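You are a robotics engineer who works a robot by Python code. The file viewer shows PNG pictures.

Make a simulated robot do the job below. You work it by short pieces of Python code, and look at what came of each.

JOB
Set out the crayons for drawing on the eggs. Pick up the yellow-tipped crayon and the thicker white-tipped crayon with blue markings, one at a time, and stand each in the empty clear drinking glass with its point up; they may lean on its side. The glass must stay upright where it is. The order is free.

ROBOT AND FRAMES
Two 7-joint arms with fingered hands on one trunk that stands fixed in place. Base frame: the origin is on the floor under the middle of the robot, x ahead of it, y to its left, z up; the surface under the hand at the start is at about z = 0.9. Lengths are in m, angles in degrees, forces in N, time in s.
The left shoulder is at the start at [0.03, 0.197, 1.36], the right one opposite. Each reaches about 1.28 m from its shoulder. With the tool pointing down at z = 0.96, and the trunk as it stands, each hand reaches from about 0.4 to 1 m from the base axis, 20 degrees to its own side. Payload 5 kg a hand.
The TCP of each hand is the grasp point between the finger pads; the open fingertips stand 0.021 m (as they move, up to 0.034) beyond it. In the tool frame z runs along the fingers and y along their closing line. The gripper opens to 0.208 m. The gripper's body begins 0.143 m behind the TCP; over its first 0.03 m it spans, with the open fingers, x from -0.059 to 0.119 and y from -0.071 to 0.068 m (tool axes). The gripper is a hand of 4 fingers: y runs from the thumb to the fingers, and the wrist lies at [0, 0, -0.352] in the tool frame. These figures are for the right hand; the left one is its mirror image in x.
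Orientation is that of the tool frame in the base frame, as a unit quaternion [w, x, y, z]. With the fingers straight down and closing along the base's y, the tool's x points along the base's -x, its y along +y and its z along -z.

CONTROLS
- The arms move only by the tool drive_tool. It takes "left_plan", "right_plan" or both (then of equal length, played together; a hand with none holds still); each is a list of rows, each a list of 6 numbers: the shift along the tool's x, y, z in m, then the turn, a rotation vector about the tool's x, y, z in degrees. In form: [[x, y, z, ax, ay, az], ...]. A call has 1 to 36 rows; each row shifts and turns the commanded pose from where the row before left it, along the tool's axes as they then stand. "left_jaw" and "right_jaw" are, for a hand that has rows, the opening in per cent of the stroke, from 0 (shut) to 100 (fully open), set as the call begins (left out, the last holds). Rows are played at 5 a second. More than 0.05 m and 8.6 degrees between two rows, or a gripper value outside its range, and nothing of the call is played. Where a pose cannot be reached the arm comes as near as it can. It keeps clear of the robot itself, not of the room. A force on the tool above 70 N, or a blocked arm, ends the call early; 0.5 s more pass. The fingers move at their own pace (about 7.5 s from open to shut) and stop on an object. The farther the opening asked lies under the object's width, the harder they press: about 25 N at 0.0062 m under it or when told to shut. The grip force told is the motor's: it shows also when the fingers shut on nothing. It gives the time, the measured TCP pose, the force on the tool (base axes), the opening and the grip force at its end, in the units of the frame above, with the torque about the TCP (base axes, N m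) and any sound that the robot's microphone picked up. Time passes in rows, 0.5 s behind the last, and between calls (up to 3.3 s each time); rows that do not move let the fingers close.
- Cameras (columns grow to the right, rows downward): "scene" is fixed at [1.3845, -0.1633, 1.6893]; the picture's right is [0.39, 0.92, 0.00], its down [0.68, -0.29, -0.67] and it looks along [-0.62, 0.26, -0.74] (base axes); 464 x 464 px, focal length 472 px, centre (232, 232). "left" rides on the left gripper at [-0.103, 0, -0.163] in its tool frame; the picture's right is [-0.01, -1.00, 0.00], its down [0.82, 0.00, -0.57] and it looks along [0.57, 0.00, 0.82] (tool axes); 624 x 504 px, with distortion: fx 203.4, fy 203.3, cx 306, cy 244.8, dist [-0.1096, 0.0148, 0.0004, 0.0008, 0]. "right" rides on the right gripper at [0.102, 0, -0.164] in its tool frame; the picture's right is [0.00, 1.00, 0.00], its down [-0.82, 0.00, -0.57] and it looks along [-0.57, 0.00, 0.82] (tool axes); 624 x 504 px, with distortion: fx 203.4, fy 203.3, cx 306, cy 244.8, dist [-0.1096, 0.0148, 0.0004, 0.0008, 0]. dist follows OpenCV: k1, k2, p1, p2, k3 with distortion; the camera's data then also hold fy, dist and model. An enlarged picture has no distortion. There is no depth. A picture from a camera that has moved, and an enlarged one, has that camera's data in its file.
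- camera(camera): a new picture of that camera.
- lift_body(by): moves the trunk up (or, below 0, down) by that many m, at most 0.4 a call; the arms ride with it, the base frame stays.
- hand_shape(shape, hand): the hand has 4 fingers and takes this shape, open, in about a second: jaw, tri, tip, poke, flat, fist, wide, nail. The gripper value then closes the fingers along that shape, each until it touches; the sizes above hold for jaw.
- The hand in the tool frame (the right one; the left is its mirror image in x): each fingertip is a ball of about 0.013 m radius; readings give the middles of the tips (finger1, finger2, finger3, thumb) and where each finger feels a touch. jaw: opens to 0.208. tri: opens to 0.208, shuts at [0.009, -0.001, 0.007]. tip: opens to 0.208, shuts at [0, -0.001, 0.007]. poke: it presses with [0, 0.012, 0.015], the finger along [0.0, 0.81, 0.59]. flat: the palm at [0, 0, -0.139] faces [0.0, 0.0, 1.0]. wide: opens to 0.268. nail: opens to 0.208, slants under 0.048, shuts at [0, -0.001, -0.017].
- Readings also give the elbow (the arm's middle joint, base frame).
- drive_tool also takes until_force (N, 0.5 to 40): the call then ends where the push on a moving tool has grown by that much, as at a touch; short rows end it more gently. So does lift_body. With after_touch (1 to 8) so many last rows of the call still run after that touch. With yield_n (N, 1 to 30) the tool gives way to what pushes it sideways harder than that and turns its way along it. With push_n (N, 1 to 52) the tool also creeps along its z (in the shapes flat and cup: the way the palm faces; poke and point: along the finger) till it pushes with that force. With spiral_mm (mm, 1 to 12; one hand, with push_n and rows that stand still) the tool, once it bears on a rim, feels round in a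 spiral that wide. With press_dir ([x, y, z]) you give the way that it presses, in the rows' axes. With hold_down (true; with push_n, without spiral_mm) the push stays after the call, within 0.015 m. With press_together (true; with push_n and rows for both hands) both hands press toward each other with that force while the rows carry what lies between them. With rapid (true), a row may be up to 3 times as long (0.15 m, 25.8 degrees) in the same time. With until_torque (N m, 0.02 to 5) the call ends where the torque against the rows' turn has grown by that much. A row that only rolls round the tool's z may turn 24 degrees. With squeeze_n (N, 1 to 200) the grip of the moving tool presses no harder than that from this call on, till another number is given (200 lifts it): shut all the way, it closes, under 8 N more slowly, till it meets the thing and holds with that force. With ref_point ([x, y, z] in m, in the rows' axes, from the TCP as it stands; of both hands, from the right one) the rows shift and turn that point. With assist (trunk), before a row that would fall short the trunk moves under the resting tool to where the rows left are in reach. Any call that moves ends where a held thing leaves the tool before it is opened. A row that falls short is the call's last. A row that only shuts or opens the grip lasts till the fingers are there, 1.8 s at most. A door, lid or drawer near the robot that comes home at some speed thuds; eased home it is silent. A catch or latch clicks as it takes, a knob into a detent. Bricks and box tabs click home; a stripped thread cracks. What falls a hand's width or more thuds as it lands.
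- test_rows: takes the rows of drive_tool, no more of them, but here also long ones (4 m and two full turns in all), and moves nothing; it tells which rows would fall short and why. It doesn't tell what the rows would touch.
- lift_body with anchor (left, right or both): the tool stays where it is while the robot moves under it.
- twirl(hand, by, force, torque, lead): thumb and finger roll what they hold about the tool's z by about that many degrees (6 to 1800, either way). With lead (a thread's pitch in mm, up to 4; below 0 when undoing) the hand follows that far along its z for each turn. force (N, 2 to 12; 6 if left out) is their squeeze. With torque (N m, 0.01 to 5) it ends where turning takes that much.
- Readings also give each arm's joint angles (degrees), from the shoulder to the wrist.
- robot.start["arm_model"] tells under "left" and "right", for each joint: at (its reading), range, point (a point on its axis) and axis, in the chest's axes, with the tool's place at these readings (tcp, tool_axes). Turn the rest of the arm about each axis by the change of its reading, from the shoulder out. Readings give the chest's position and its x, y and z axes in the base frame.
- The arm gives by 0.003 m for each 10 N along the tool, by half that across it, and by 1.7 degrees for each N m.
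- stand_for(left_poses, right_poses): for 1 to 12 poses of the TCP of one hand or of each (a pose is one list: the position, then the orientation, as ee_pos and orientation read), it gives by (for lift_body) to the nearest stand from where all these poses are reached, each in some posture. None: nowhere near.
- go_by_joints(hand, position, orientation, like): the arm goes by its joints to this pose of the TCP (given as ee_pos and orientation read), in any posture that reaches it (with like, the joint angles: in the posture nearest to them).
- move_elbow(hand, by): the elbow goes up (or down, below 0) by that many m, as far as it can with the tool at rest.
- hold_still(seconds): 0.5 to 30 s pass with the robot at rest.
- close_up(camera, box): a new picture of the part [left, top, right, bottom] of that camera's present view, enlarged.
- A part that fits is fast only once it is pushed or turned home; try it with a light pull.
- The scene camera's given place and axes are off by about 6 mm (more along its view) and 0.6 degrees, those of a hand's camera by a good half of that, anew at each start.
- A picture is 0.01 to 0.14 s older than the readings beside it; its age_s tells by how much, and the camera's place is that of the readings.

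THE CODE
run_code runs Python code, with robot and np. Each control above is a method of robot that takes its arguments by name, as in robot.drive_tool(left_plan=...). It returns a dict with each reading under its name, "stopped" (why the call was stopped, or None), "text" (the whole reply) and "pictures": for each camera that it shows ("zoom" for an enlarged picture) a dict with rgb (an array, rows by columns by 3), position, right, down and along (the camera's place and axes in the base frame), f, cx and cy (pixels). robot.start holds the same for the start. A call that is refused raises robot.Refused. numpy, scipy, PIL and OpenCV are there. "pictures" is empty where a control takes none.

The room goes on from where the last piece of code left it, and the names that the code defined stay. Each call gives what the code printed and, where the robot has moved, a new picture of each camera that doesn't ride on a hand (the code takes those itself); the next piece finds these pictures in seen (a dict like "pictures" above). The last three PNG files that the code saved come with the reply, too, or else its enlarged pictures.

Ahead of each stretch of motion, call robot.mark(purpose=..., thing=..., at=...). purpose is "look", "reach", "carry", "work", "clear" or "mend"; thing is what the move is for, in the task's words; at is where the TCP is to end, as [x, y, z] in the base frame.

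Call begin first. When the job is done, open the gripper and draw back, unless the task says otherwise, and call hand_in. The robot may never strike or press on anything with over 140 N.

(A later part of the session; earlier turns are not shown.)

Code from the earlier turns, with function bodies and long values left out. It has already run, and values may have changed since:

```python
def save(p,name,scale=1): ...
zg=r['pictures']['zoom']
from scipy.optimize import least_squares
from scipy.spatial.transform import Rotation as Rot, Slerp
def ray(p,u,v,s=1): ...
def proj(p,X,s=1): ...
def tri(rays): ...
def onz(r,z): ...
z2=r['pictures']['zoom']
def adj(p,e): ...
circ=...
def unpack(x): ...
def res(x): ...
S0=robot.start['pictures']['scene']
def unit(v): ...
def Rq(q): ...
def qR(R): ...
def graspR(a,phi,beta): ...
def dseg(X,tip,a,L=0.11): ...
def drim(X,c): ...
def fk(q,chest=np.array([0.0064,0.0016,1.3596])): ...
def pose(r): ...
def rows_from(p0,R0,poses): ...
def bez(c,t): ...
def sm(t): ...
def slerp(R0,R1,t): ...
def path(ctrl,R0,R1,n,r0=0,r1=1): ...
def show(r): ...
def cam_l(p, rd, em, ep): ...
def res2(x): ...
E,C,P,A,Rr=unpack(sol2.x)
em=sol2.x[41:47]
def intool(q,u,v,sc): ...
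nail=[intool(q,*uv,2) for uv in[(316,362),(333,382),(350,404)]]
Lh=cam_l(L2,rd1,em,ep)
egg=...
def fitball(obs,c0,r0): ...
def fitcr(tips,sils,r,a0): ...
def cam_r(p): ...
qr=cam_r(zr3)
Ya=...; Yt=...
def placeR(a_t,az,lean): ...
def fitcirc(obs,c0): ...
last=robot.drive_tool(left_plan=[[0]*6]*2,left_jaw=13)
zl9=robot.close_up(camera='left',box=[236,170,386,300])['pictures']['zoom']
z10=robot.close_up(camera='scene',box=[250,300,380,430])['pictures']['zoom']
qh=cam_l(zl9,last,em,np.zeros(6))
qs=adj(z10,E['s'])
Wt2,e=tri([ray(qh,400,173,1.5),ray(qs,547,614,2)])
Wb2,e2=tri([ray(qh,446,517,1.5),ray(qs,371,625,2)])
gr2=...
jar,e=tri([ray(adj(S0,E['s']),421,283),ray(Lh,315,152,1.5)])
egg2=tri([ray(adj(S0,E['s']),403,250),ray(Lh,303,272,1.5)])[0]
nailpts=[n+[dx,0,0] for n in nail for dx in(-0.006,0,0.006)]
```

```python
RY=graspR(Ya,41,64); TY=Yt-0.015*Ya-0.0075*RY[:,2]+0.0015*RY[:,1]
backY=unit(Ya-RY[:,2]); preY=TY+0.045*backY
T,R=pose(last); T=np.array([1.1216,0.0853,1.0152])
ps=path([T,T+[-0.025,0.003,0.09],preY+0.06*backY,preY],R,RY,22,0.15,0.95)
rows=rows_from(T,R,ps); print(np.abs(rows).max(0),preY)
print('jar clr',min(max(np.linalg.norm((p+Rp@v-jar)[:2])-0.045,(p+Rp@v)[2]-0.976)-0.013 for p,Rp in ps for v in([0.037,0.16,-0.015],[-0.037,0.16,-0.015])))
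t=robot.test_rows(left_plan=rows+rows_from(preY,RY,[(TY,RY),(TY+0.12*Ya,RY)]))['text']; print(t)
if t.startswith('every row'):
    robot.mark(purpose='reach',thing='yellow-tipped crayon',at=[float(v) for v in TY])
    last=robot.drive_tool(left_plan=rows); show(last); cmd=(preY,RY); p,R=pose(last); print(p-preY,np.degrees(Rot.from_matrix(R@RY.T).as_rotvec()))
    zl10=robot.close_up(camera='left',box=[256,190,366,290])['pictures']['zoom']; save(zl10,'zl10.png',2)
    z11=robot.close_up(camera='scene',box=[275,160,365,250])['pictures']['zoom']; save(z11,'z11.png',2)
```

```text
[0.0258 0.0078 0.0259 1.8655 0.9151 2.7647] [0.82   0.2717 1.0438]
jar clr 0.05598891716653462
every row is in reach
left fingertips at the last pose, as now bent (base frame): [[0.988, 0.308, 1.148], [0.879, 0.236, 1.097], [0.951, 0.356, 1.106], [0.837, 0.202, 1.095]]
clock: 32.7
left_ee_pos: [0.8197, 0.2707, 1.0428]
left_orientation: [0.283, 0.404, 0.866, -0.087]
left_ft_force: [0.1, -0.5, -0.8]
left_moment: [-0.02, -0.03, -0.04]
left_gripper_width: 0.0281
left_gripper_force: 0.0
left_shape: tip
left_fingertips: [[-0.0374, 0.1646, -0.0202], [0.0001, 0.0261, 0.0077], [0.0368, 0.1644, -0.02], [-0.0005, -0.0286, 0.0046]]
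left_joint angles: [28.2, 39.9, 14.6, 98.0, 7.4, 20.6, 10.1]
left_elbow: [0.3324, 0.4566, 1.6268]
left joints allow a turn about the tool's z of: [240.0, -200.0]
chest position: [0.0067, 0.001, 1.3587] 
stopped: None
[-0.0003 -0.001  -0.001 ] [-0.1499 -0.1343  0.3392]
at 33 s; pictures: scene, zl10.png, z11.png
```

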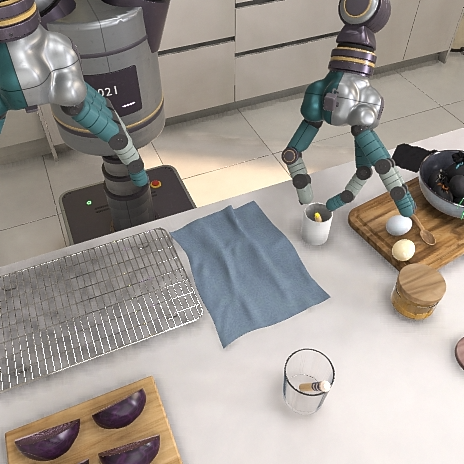

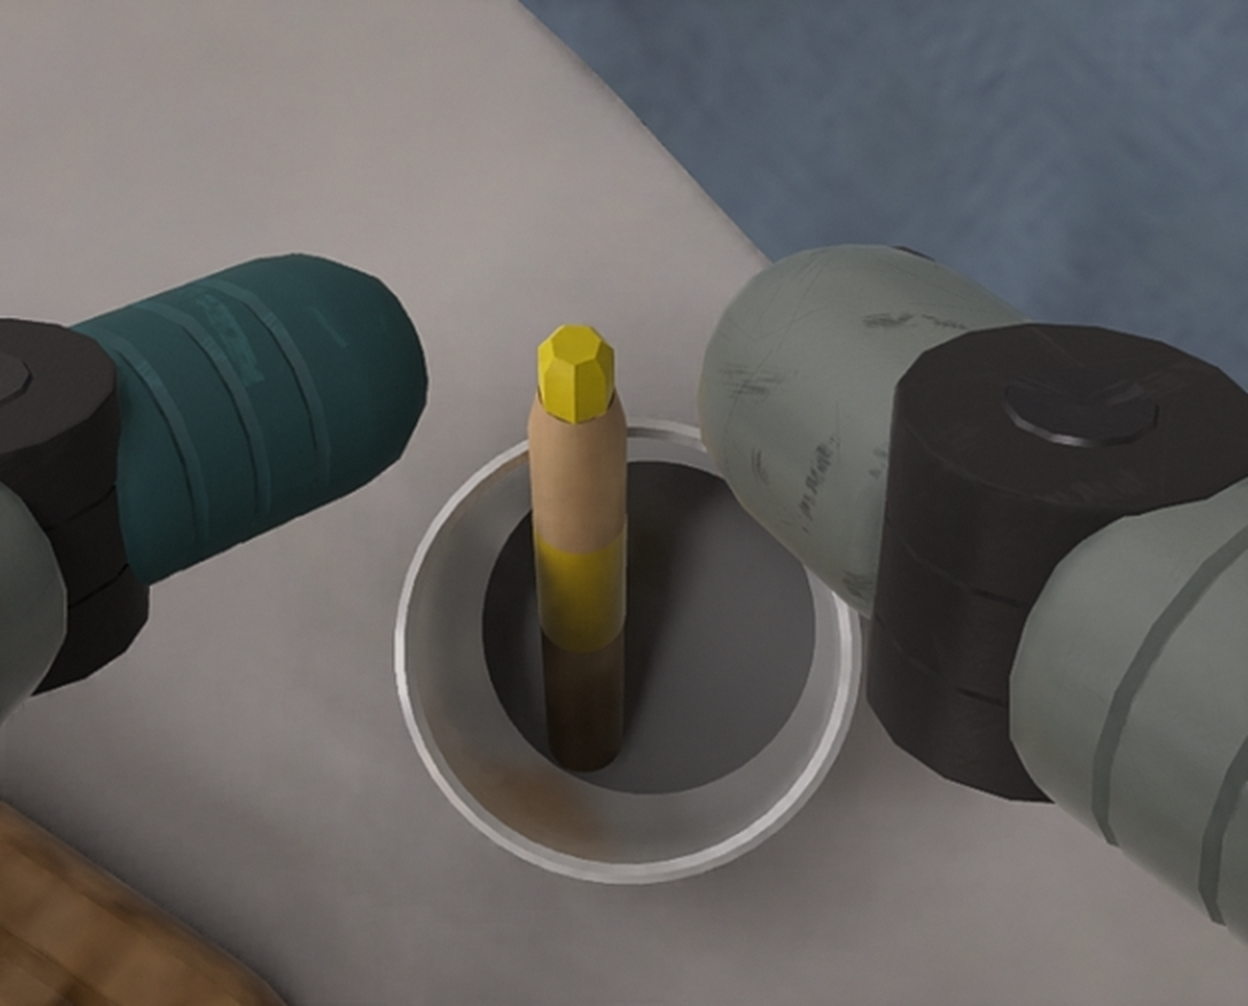

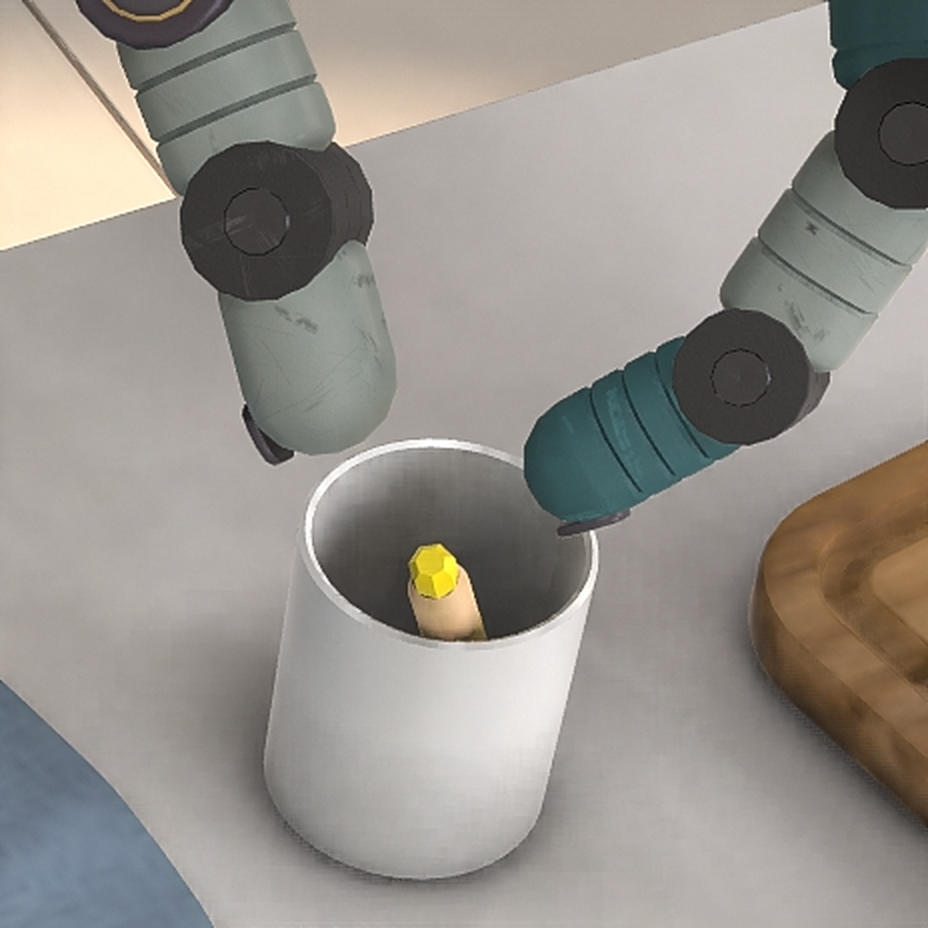

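```python
qh=cam_l(zl10,last,em,np.zeros(6)); qs=adj(z11,E['s']); T,R=pose(last)
Yt2,Ya2,e1,e2=fitcr([(qs,2,(431,562)),(qh,2,(576,345)),(qr,2,(321,594))],[(qh,2,[(529,440),(535,540),(547,735),(627,440),(627,540),(624,735)]),(qs,2,[(409,592),(420,632),(472,583),(486,632)]),(qr,2,[(252,492),(266,545),(299,422),(322,487),(338,535)])],0.0062,Ya); print(Yt2,Ya2,e1,e2,Yt,Ya)
Yt3,e=tri([ray(qs,431,562,2),ray(qh,576,345,2)]); print(Yt3,e)
fb,e1=fitball([(qh,2,[(428,375),(420,325),(392,283),(345,260),(300,253),(420,420),(395,460)]),(qs,2,[(524,462),(532,493),(555,516),(530,432),(548,410)])],T+R@[0,.026,.008],.0125)
tb,e2=fitball([(qh,2,[(697,400),(706,340),(740,287),(800,250),(850,244),(705,448)]),(qs,2,[(397,378),(389,413),(365,441),(330,454),(295,448),(244,390)])],T+R@[0,-.029,.005],.0155)
print(R.T@(fb[:3]-T),fb[3],e1,R.T@(tb[:3]-T),tb[3],e2)
print(fitcirc([(qh,2,[(393,650),(420,540),(500,457),(660,421),(860,660),(820,785),(730,860),(630,884),(520,858),(430,770)]),(adj(z2,E['s']),2,circ['cr'][0][3])],C['cr']))
f=np.cross(RY[:,1],Ya)
for y in (Yt,Yt2,Yt3):
    d=y-(T+TY-preY+0.0075*RY[:,2]); print('s',d@Ya,'fwd',d@f,'y',d@RY[:,1])
```

```text
[0.8298 0.2629 1.0056] [ 0.2968 -0.411   0.862 ] 0.0005 0.0006365323879815345 [0.8298 0.2627 1.0056] [ 0.2774 -0.4219  0.8631]
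[0.8299 0.2628 1.0051] [array([0.0001, 0.0002, 0.    ]), array([-0.0001, -0.0002, -0.    ])]
[-0.0016  0.0266  0.0094] 0.012172728162897087 0.00028653417752019447 [-0.0014 -0.0275  0.0061] 0.015091057032028078 0.0007383895367835212
(array([0.8022, 0.2877, 0.9746, 0.0306]), np.float64(0.0008472739162988102))
s 0.015500241880587186 fwd -0.0009893611939981927 y -0.0005433313048289561
s 0.01547264622937811 fwd -0.0011162965654281931 y -0.0003671614810670461
s 0.015050737042188882 fwd -0.0007014770886054792 y -0.0004434909303156304
at 33 s; pictures: none, as the robot has not moved
```

```python
TY2=TY+0.0008*f+0.001*RY[:,1]-0.0003*Ya
robot.mark(purpose='reach',thing='yellow-tipped crayon',at=[float(v) for v in TY2])
last=robot.drive_tool(left_plan=rows_from(preY,RY,path([preY,TY2],RY,RY,9)),until_force=3); show(last); cmd=(TY2,RY); print(pose(last)[0]-TY2)
zl11=robot.close_up(camera='left',box=[256,190,366,290])['pictures']['zoom']; save(zl11,'zl11.png',2)
z12=robot.close_up(camera='scene',box=[275,160,365,250])['pictures']['zoom']; save(z12,'z12.png',2)
```

```text
clock: 35.2
left_ee_pos: [0.8256, 0.2733, 0.9993]
left_orientation: [0.283, 0.404, 0.866, -0.087]
left_ft_force: [-0.1, 1.2, 0.2]
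left_moment: [-0.03, -0.01, -0.01]
left_gripper_width: 0.0281
left_gripper_force: 0.1
left_shape: tip
left_fingertips: [[-0.0374, 0.1646, -0.0202], [0.0001, 0.0261, 0.0077], [0.0368, 0.1644, -0.02], [-0.0005, -0.0286, 0.0046]]
left_joint angles: [29.6, 44.3, 15.1, 96.4, 7.2, 18.3, 8.2]
left_elbow: [0.3522, 0.4649, 1.5939]
left joints allow a turn about the tool's z of: [240.0, -210.0]
chest position: [0.0067, 0.0011, 1.3587] 
stopped: None
[0.0008 0.0002 0.0009]
at 35 s; pictures: scene, zl11.png, z12.png
```

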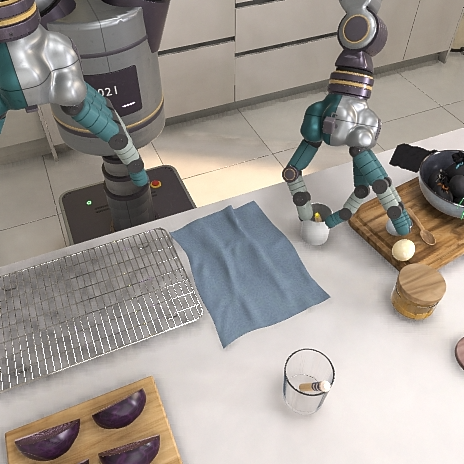

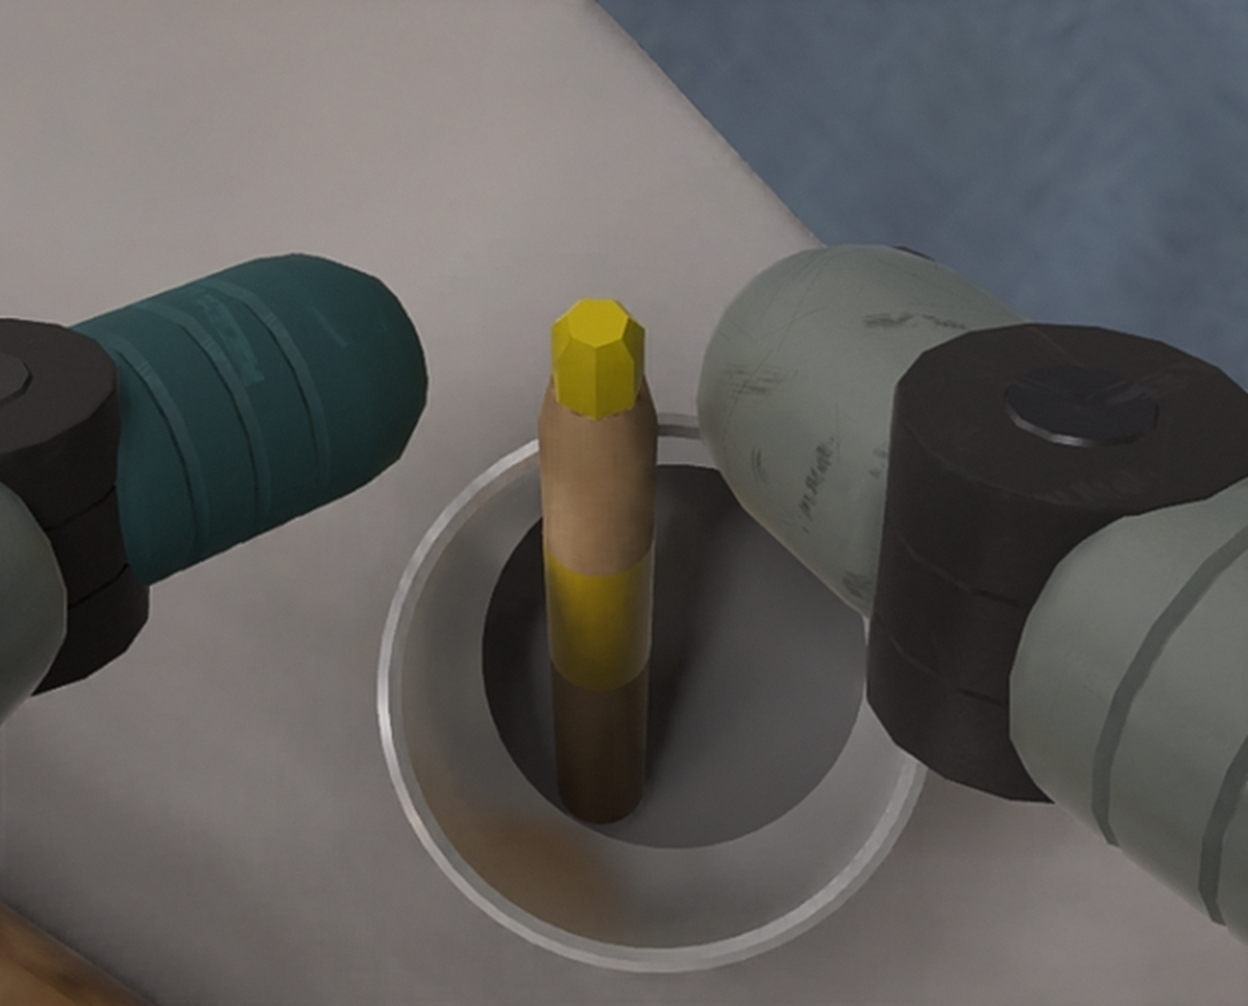

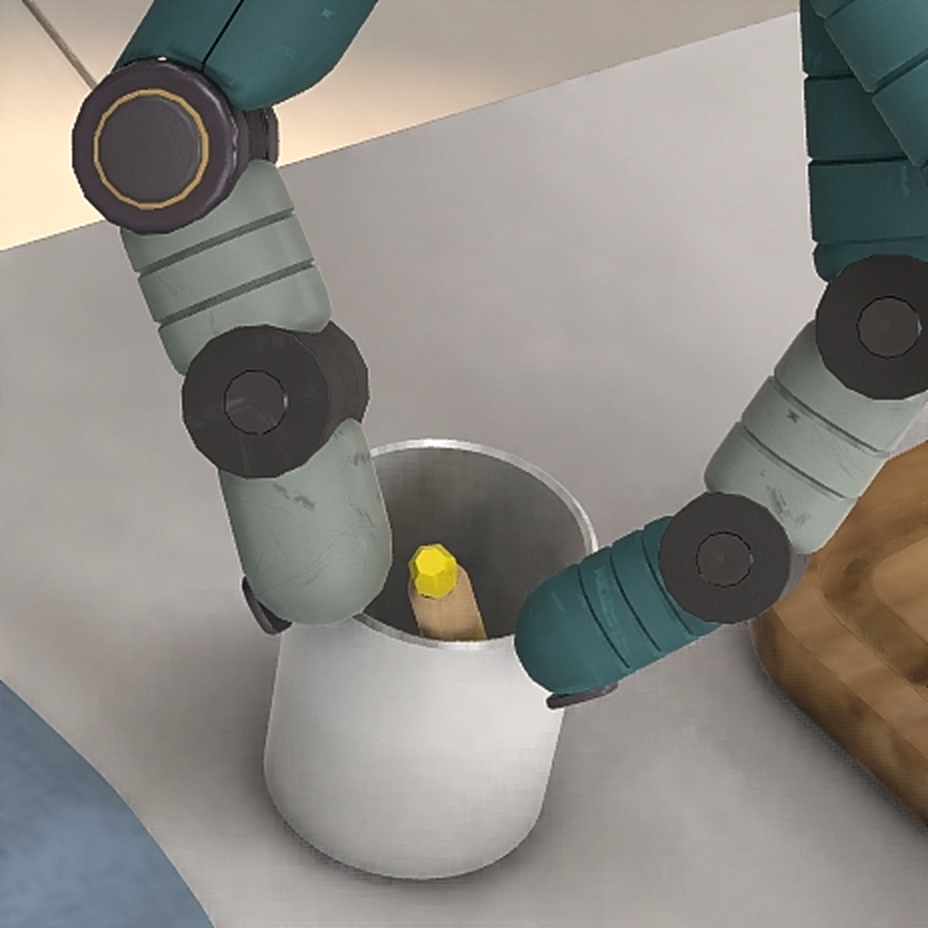

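```python
qh=cam_l(zl11,last,em,np.zeros(6)); qs=adj(z12,E['s']); T,R=pose(last)
Yt3,e=tri([ray(qs,431,562,2),ray(qh,598,322,2)]); print(Yt3,e)
fb,e1=fitball([(qh,2,[(428,375),(420,325),(392,283),(345,260),(300,253),(420,420),(395,460)]),(qs,2,[(514,634),(523,666),(546,689),(520,604),(538,583)])],T+R@[0,.026,.008],.0125)
tb,e2=fitball([(qh,2,[(697,400),(706,340),(740,287),(800,250),(850,244),(705,448)]),(qs,2,[(392,548),(384,584),(361,612),(326,625),(291,619),(241,562)])],T+R@[0,-.029,.005],.0155)
print(R.T@(fb[:3]-T),fb[3],e1,R.T@(tb[:3]-T),tb[3],e2)
mid=(fb[:3]*0.53+tb[:3]*0.47); Ya_=unit(Ya+Ya2); f=unit(np.cross(R[:,1],Ya_))
print('s',(Yt3-mid)@Ya_,'fwd',(Yt3-mid)@f,'nominal',(Yt3-T-0.007*R[:,2])@f,(Yt3-T-0.007*R[:,2])@Ya_,'y',(Yt3-T)@R[:,1], 'thumb rim',drim(tb[:3],C['cr'])-0.0155,drim(tb[:3]+0.008*R[:,1],C['cr'])-0.0155)
```

```text
[0.8289 0.2632 1.004 ] [array([-0., -0., -0.]), array([0., 0., 0.])]
[-0.0003  0.0254  0.0097] 0.01230634183503675 0.00036956762548387596 [ 0.0001 -0.0289  0.0068] 0.0151246408893888 0.00031328058229141385
s 0.012758958872495682 fwd -0.0016706598797876094 nominal -0.0003942279782319394 0.012252040249748285 y -0.0037877258563849964 thumb rim 0.0039628854426723495 0.003538796053658977
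at 35 s; pictures: none, as the robot has not moved
```

```python
dv=-0.0016*Ya_-0.0015*R[:,1]+0.0003*f
robot.mark(purpose='reach',thing='yellow-tipped crayon',at=[float(v) for v in TY2+dv])
last=robot.drive_tool(left_plan=[[*map(float,R.T@dv),0,0,0]]+[[0]*6]*4,left_jaw=0,squeeze_n=10); show(last); cmd=(TY2+dv,RY)
zl12=robot.close_up(camera='left',box=[256,190,366,290])['pictures']['zoom']; save(zl12,'zl12.png',1.5)
z13=robot.close_up(camera='scene',box=[275,160,365,250])['pictures']['zoom']; save(z13,'z13.png',2)
```

```text
clock: 36.7
left_ee_pos: [0.8242, 0.2719, 0.9956]
left_orientation: [0.283, 0.404, 0.866, -0.087]
left_ft_force: [-0.4, -0.7, -0.5]
left_mean force: [-0.54, -0.1, 0.26]
left_moment: [-0.01, 0.02, -0.03]
left_gripper_width: 0.0094
left_gripper_force: 9.2
left_shape: tip
left_fingertips: [[-0.037, 0.1542, -0.011], [0.0002, 0.014, 0.008], [0.0363, 0.1544, -0.0101], [0.0005, -0.0211, 0.0051]]
left_touch: [-, [0.0029, 0.0035, 0.0059], -, [0.003, -0.0082, 0.0054]]
left_joint angles: [29.8, 44.4, 15.1, 96.6, 7.2, 18.0, 8.0]
left_elbow: [0.352, 0.4636, 1.5963]
left joints allow a turn about the tool's z of: [240.0, -210.0]
chest position: [0.0068, 0.0011, 1.3587] 
stopped: None
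at 37 s; pictures: scene, zl12.png, z13.png
```

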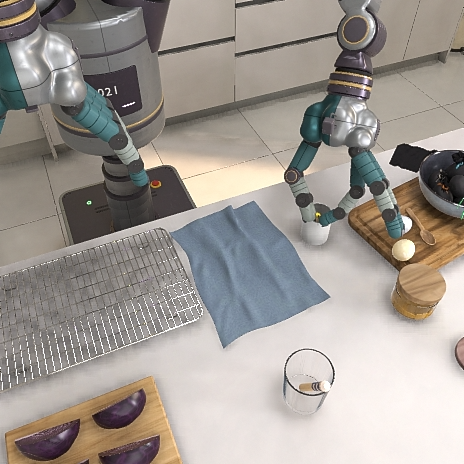

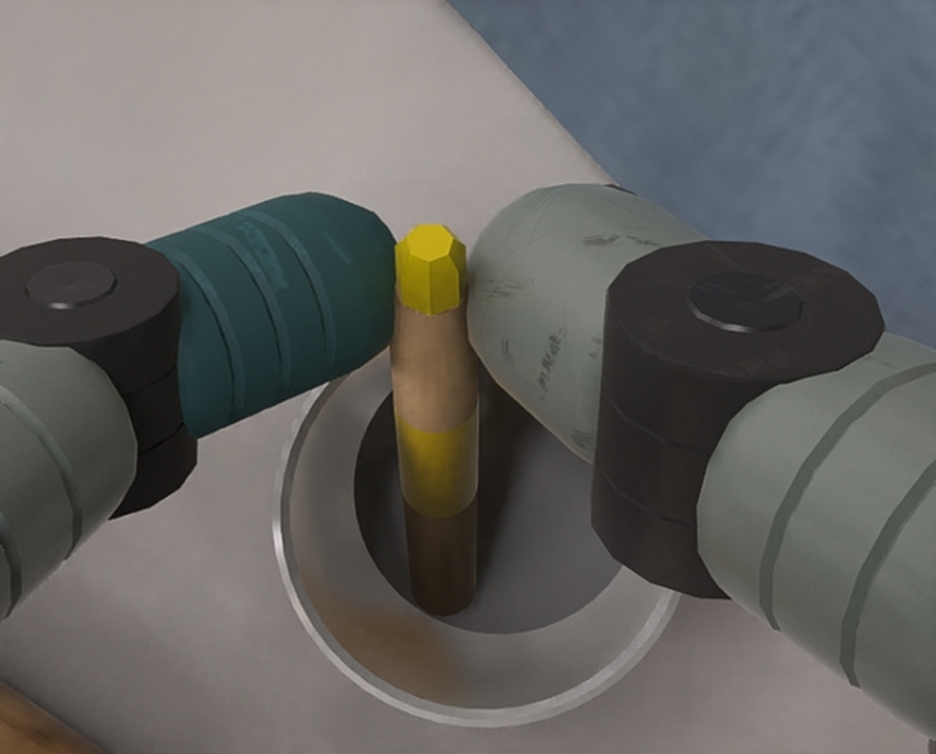

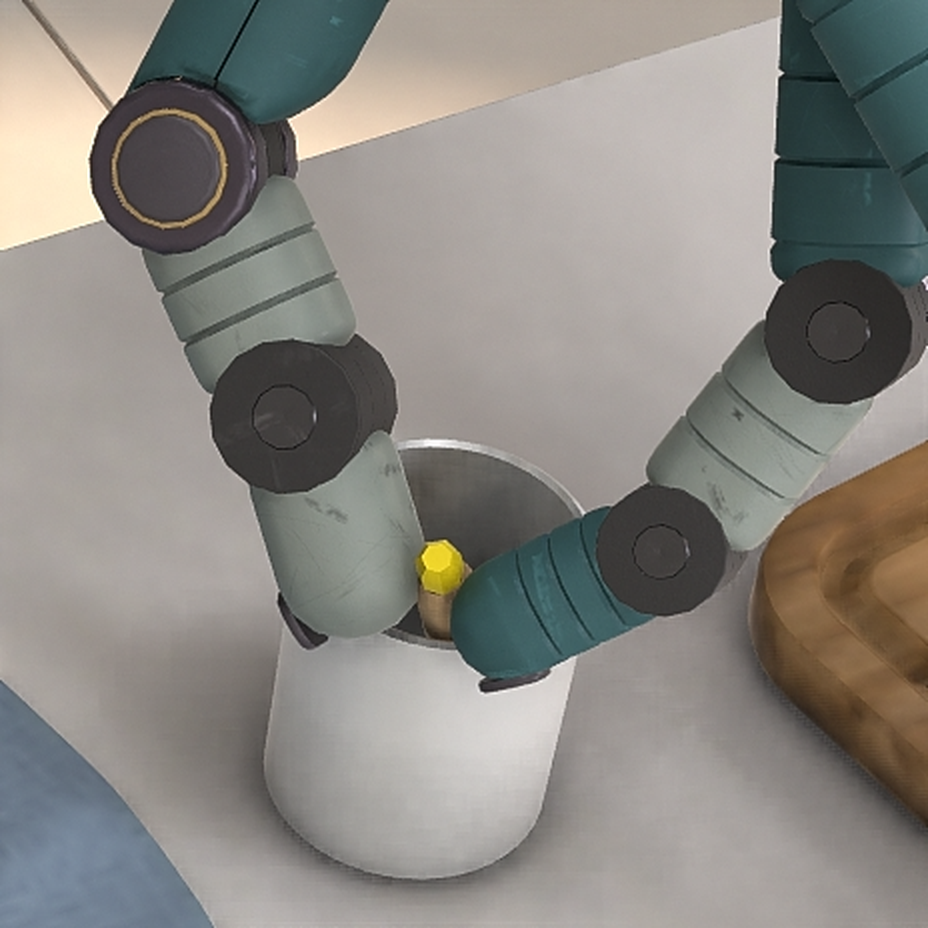

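```python
T,R=cmd
up=T+np.array([0.7*Ya_[0]/Ya_[2],0.7*Ya_[1]/Ya_[2],1])*0.105
robot.mark(purpose='carry',thing='yellow-tipped crayon',at=[1.108,0.086,1.015])
last=robot.drive_tool(left_plan=rows_from(T,R,path([T,up],R,R,11))); show(last); cmd=(up,R); print(pose(last)[0]-up)
zl13=robot.close_up(camera='left',box=[256,190,366,290])['pictures']['zoom']; save(zl13,'zl13.png',1.5)
z14=robot.close_up(camera='scene',box=[275,160,365,250])['pictures']['zoom']; save(z14,'z14.png',2)
z15=robot.close_up(camera='scene',box=[265,338,353,426])['pictures']['zoom']; save(z15,'z15.png',2)
```

```text
clock: 38.0
left_ee_pos: [0.8301, 0.2614, 1.0286]
left_orientation: [0.283, 0.403, 0.866, -0.086]
left_ft_force: [-0.2, -0.6, 0.7]
left_moment: [0.04, -0.04, 0.01]
left_gripper_width: 0.0001
left_gripper_force: 0.0
left_shape: tip
left_fingertips: [[-0.0368, 0.163, -0.0191], [-0.0006, 0.0099, 0.0088], [0.0368, 0.1635, -0.0183], [0.0001, -0.0171, 0.0058]]
left_joint angles: [26.8, 41.9, 13.8, 96.7, 7.5, 19.6, 10.4]
left_elbow: [0.351, 0.4536, 1.6179]
left joints allow a turn about the tool's z of: [240.0, -200.0]
chest position: [0.0066, 0.0008, 1.3587]
stopped in row 5 (left hand): the held thing left the tool; the commanded pose is now the measured one 
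stopped: stopped in row 5 (left hand): the held thing left the tool; the commanded pose is now the measured one
[-0.0177  0.0243 -0.0731]
at 38 s; pictures: scene, zl13.png, z14.png, z15.png
```

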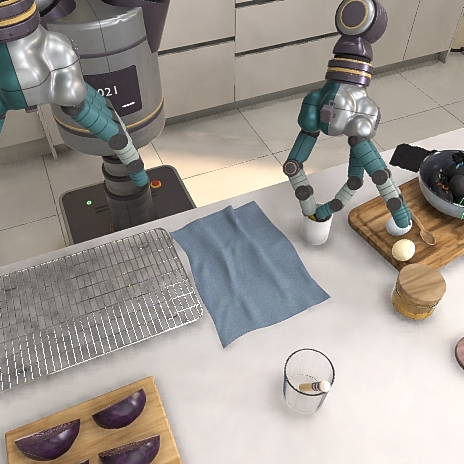

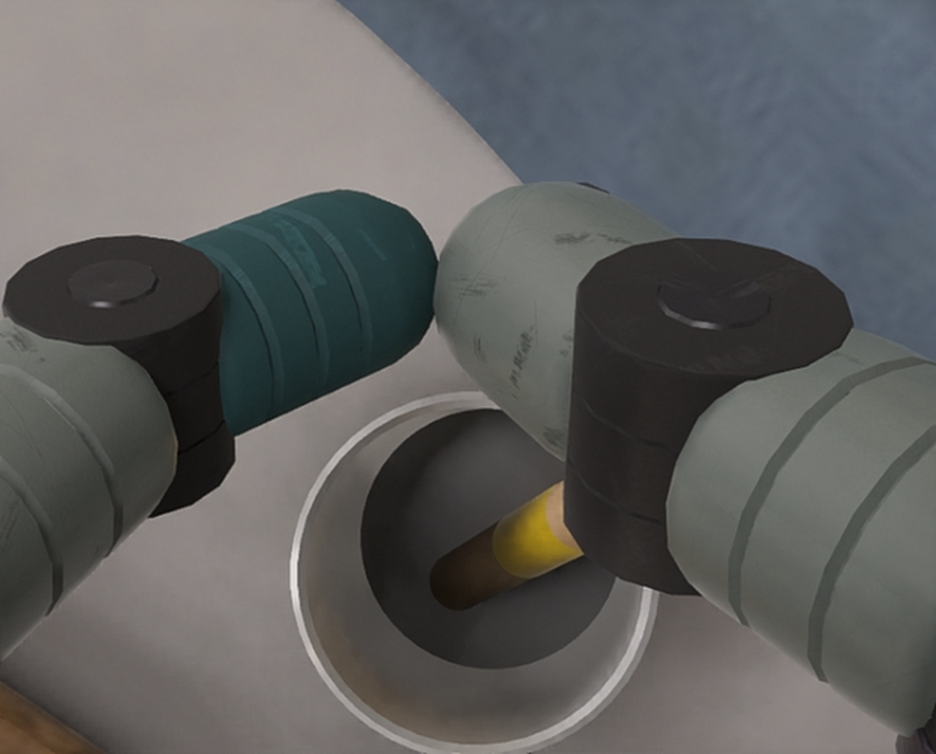

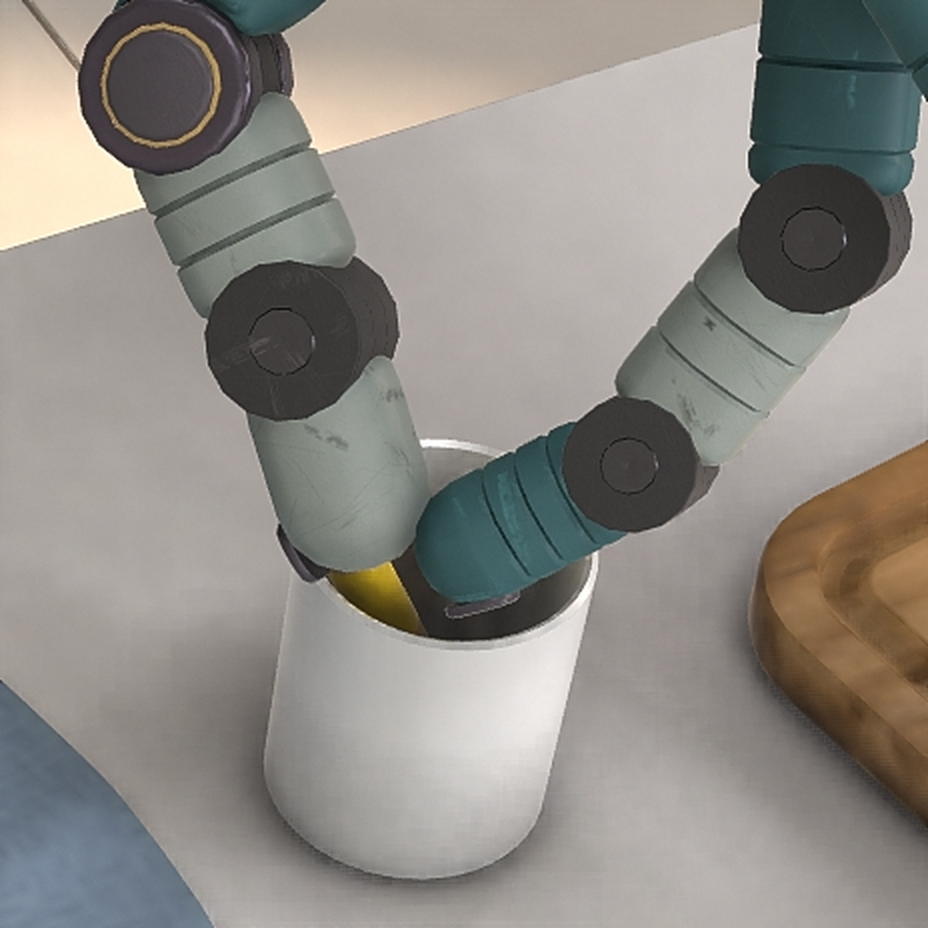

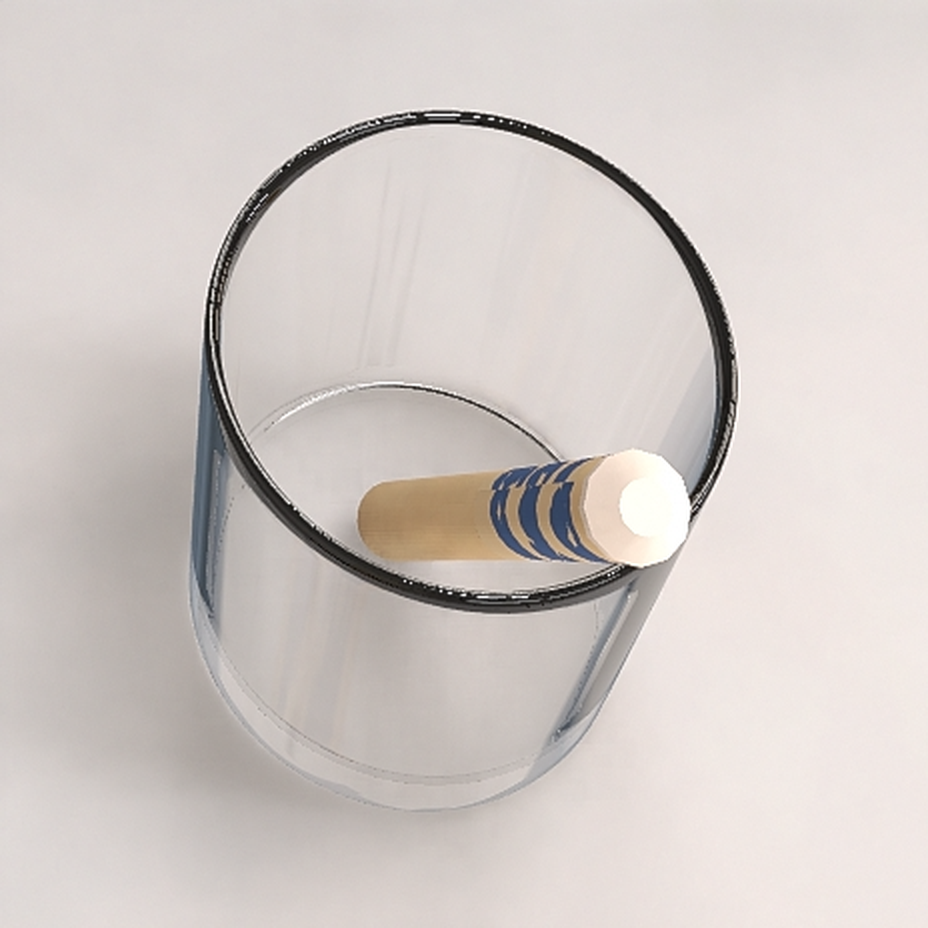

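```python
zl14=robot.close_up(camera='left',box=[276,215,386,315])['pictures']['zoom']; save(zl14,'zl14.png',2)
z16=robot.close_up(camera='scene',box=[285,180,345,240])['pictures']['zoom']; save(z16,'z16.png',2)
zr5=robot.close_up(camera='right',box=[478,165,548,230])['pictures']['zoom']; save(zr5,'zr5.png',2)
```

```text
at 38 s; pictures: zl14.png, z16.png, zr5.png
```

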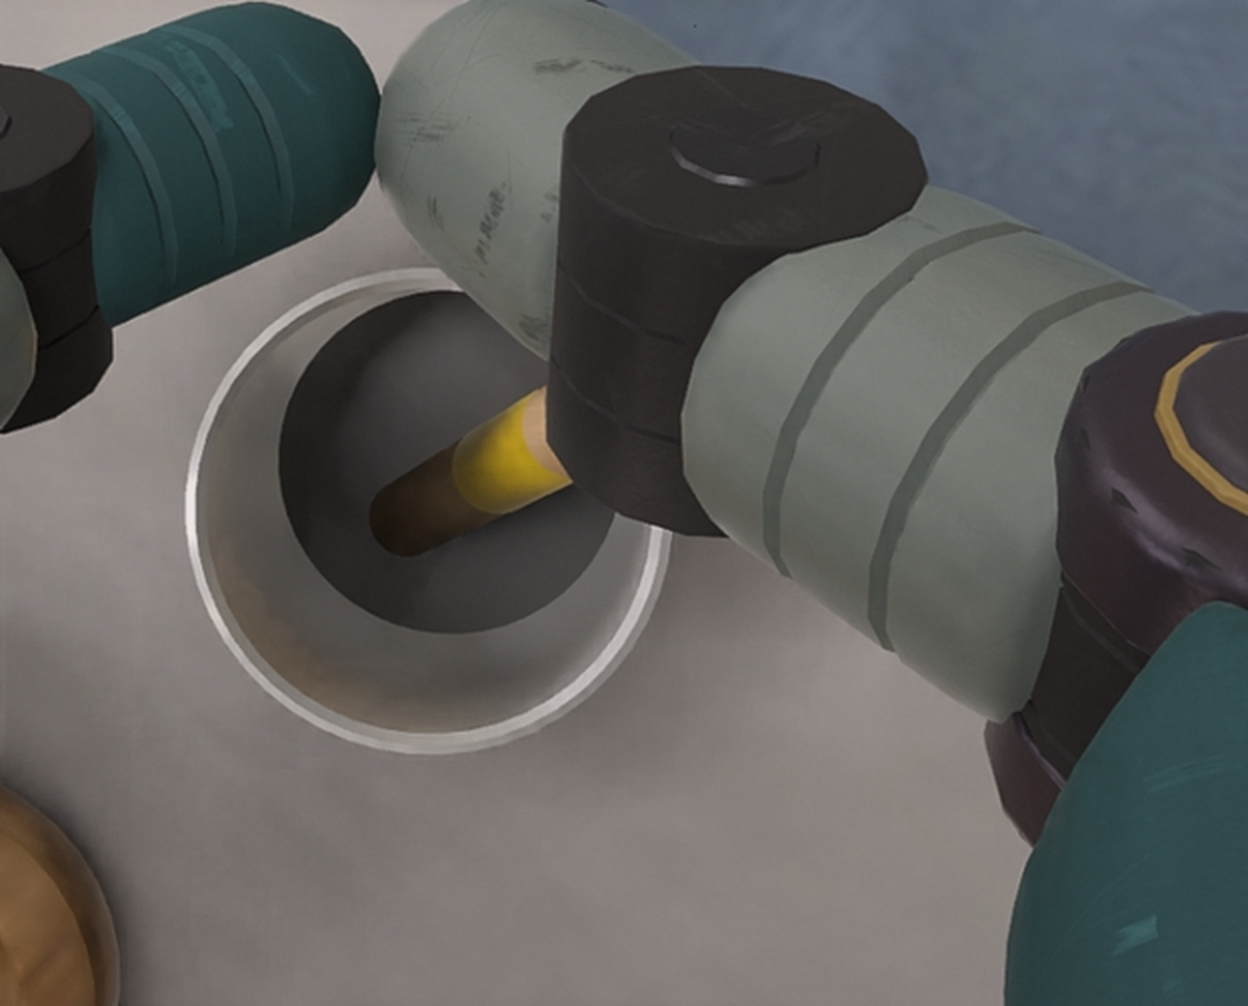

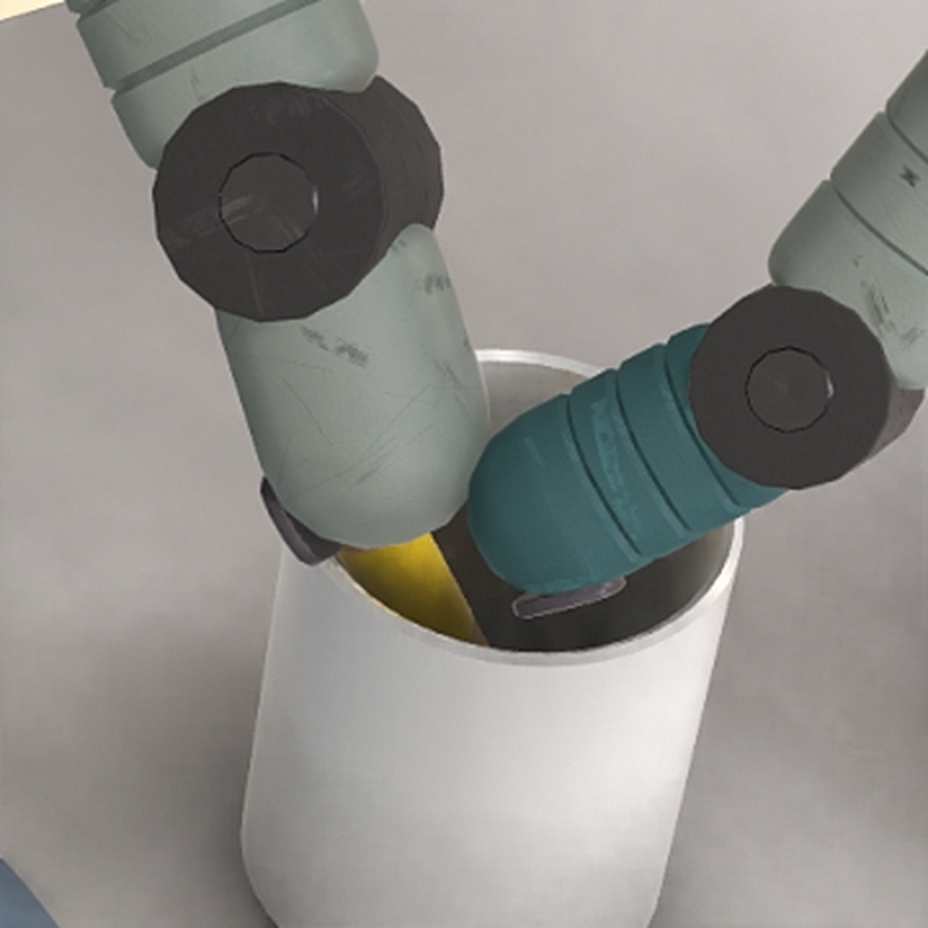

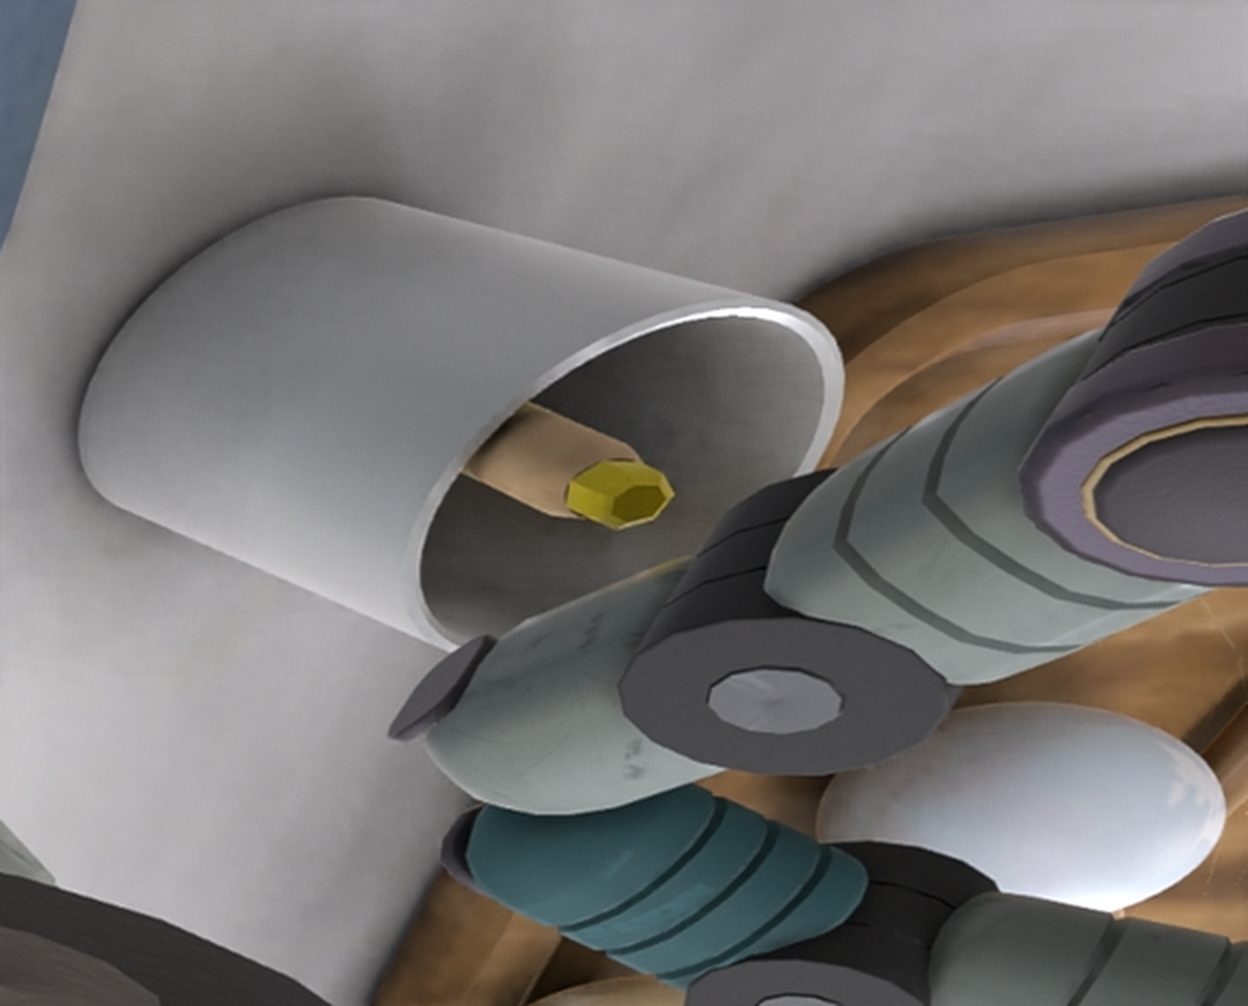

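```python
def align(q,s,obs):
    def f(e):
        qq=adj(q,np.r_[e,0,0,0]); return [np.linalg.norm(onz(ray(qq,u,v,s),c[2])[:2]-np.array(c[:2]))-c[3] for c,uv in obs for u,v in uv]+list(e*0.3)
    r=least_squares(f,np.zeros(3),gtol=1e-14); print('align',r.x,np.abs(r.fun).max()); return adj(q,np.r_[r.x,0,0,0])
qr5=align(cam_r(zr5),2,[(C['cr'],[(405,570),(425,630),(430,490),(520,390),(640,322),(740,297),(810,318),(845,378),(830,440)]),(C['cb'],[(78,435),(95,488),(110,350),(200,255),(290,207),(355,196)])])
qh=align(cam_l(zl14,last,em,np.zeros(6)),2,[(C['cr'],[(185,510),(215,390),(300,302),(420,267),(672,540),(620,660),(520,737),(430,755),(310,722),(215,625)])])
qs=adj(z16,E['s'])
def f_(x):
    tp=x[:3]; a=unit([x[3],x[4],1]); o=[]
    oo,d=ray(qr5,639,503,2); o+=list(np.cross(d,tp-oo))
    oo,d=ray(qh,406,520,2); o+=list(np.cross(d,tp-0.112*a-oo))
    o.append(((tp-0.112*a)[2]-0.908)*0.3)
    for q,uv in [(qh,[(395,482),(460,440),(540,388),(420,554),(500,516),(568,486)]),(qr5,[(535,403),(620,441),(465,472),(540,511)]),(qs,[(432,532),(460,590),(487,642)])]:
        for u,v in uv:
            oo,d=ray(q,u,v,2); o.append(abs(unit(np.cross(d,a))@(tp-oo))-0.0062)
    return o
s=least_squares(f_,[0.795,0.255,1.01,-0.05,-0.4],gtol=1e-14); Yt=s.x[:3]; Ya=unit([*s.x[3:],1]); print(Yt,Ya,np.abs(s.fun).max(),Yt-0.112*Ya,'az',np.degrees(np.arctan2(Ya[1],Ya[0])),'tilt',np.degrees(np.arccos(Ya[2])))
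X=Yt-Ya*(Yt[2]-0.9733)/Ya[2]; print('at rim',np.linalg.norm(X[:2]-C['cr'][:2]))
T,R=pose(last); print('tip in tool',R.T@(Yt-T))
for sg in (0.020,0.022):
 for phi in (-20,0,20,40,60,75,90):
  for beta in (50,64):
    Rg=graspR(Ya,phi,beta); G=Yt-sg*Ya; Tg=G-0.0075*Rg[:,2]+0.002*Rg[:,1]
    idle=[Tg+Rg@v for v in([0.037,0.16,-0.015],[-0.037,0.16,-0.015],[0.037,0.125,0.006],[-0.037,0.125,0.006])]
    th=min(drim(Tg+Rg@[0,-d,0.005],C['cr'])-0.0155 for d in np.linspace(0.021,0.029,5))
    fi=min(drim(Tg+Rg@[0,d,0.008],C['cr'])-0.013 for d in np.linspace(0.014,0.026,5))
    nl=min(drim(Tg+Rg@(n+[0,dy,0]),C['cr']) for n in nailpts for dy in (0.002,0.006,0.01))
    print(sg,phi,beta,'thumb %.4f finger %.4f nail %.4f'%(th,fi,nl),'egg %.3f'%(min(np.linalg.norm(i-g) for i in idle for g in(egg,egg2))-0.04),'jar %.3f'%(min(np.linalg.norm((i-jar)[:2]) for i in idle)-0.056),'z %.3f'%min(i[2] for i in idle),Rg[:,2])
```

```text
align [-0.0003 -0.0006 -0.0009] 0.0006075528775075084
align [-0.0002  0.0008  0.0003] 0.00023595725887165143
[0.7918 0.252  1.0085] [-0.0744 -0.4251  0.9021] 0.00035490887578597686 [0.8001 0.2996 0.9074] az -99.92058698463022 tilt 25.567928273321552
at rim 0.02083891262286217
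tip in tool [ 0.0249 -0.0364  0.004 ]
0.02 -20 50 thumb 0.0057 finger 0.0030 nail 0.0068 egg 0.128 jar 0.092 z 0.966 [-0.2149 -0.3691 -0.9042]
0.02 -20 64 thumb 0.0053 finger 0.0031 nail 0.0101 egg 0.132 jar 0.092 z 0.958 [-0.2756 -0.5673 -0.776 ]
0.02 0 50 thumb 0.0042 finger 0.0050 nail 0.0101 egg 0.091 jar 0.051 z 0.987 [ 0.0745 -0.4201 -0.9044]
0.02 0 64 thumb 0.0037 finger 0.0051 nail 0.0131 egg 0.087 jar 0.051 z 0.979 [ 0.064  -0.6272 -0.7763]
0.02 20 50 thumb 0.0039 finger 0.0083 nail 0.0129 egg 0.069 jar 0.057 z 1.004 [ 0.3533 -0.3716 -0.8586]
0.02 20 64 thumb 0.0035 finger 0.0083 nail 0.0152 egg 0.061 jar 0.055 z 0.997 [ 0.391  -0.5702 -0.7225]
0.02 40 50 thumb 0.0043 finger 0.0118 nail 0.0142 egg 0.074 jar 0.076 z 1.016 [ 0.5769 -0.2434 -0.7797]
0.02 40 64 thumb 0.0038 finger 0.0119 nail 0.0160 egg 0.068 jar 0.081 z 1.009 [ 0.6533 -0.4199 -0.63  ]
0.02 60 50 thumb 0.0045 finger 0.0145 nail 0.0143 egg 0.075 jar 0.112 z 1.021 [ 0.7271 -0.0652 -0.6834]
0.02 60 64 thumb 0.0041 finger 0.0145 nail 0.0155 egg 0.069 jar 0.122 z 1.015 [ 0.8297 -0.2108 -0.5169]
0.02 75 50 thumb 0.0046 finger 0.0153 nail 0.0135 egg 0.088 jar 0.140 z 1.021 [ 0.7905  0.0873 -0.6063]
0.02 75 64 thumb 0.0042 finger 0.0153 nail 0.0144 egg 0.080 jar 0.148 z 1.016 [ 0.904  -0.0318 -0.4264]
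0.02 90 50 thumb 0.0044 finger 0.0148 nail 0.0121 egg 0.107 jar 0.168 z 1.018 [ 0.8117  0.249  -0.5283]
0.02 90 64 thumb 0.0040 finger 0.0149 nail 0.0127 egg 0.098 jar 0.177 z 1.014 [ 0.9289  0.1579 -0.335 ]
0.022 -20 50 thumb 0.0038 finger 0.0010 nail 0.0057 egg 0.127 jar 0.091 z 0.964 [-0.2149 -0.3691 -0.9042]
0.022 -20 64 thumb 0.0034 finger 0.0011 nail 0.0091 egg 0.131 jar 0.091 z 0.956 [-0.2756 -0.5673 -0.776 ]
0.022 0 50 thumb 0.0022 finger 0.0033 nail 0.0098 egg 0.089 jar 0.051 z 0.985 [ 0.0745 -0.4201 -0.9044]
0.022 0 64 thumb 0.0018 finger 0.0033 nail 0.0125 egg 0.085 jar 0.050 z 0.977 [ 0.064  -0.6272 -0.7763]
0.022 20 50 thumb 0.0021 finger 0.0068 nail 0.0128 egg 0.067 jar 0.057 z 1.002 [ 0.3533 -0.3716 -0.8586]
0.022 20 64 thumb 0.0016 finger 0.0069 nail 0.0149 egg 0.059 jar 0.054 z 0.995 [ 0.391  -0.5702 -0.7225]
0.022 40 50 thumb 0.0025 finger 0.0106 nail 0.0143 egg 0.072 jar 0.075 z 1.014 [ 0.5769 -0.2434 -0.7797]
0.022 40 64 thumb 0.0021 finger 0.0106 nail 0.0158 egg 0.066 jar 0.081 z 1.007 [ 0.6533 -0.4199 -0.63  ]
0.022 60 50 thumb 0.0029 finger 0.0135 nail 0.0143 egg 0.073 jar 0.112 z 1.019 [ 0.7271 -0.0652 -0.6834]
0.022 60 64 thumb 0.0025 finger 0.0135 nail 0.0153 egg 0.067 jar 0.121 z 1.014 [ 0.8297 -0.2108 -0.5169]
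0.022 75 50 thumb 0.0029 finger 0.0143 nail 0.0135 egg 0.086 jar 0.140 z 1.019 [ 0.7905  0.0873 -0.6063]
0.022 75 64 thumb 0.0025 finger 0.0143 nail 0.0141 egg 0.078 jar 0.148 z 1.014 [ 0.904  -0.0318 -0.4264]
0.022 90 50 thumb 0.0027 finger 0.0138 nail 0.0121 egg 0.106 jar 0.168 z 1.016 [ 0.8117  0.249  -0.5283]
0.022 90 64 thumb 0.0024 finger 0.0138 nail 0.0123 egg 0.097 jar 0.176 z 1.012 [ 0.9289  0.1579 -0.335 ]
at 38 s; pictures: none, as the robot has not moved
```

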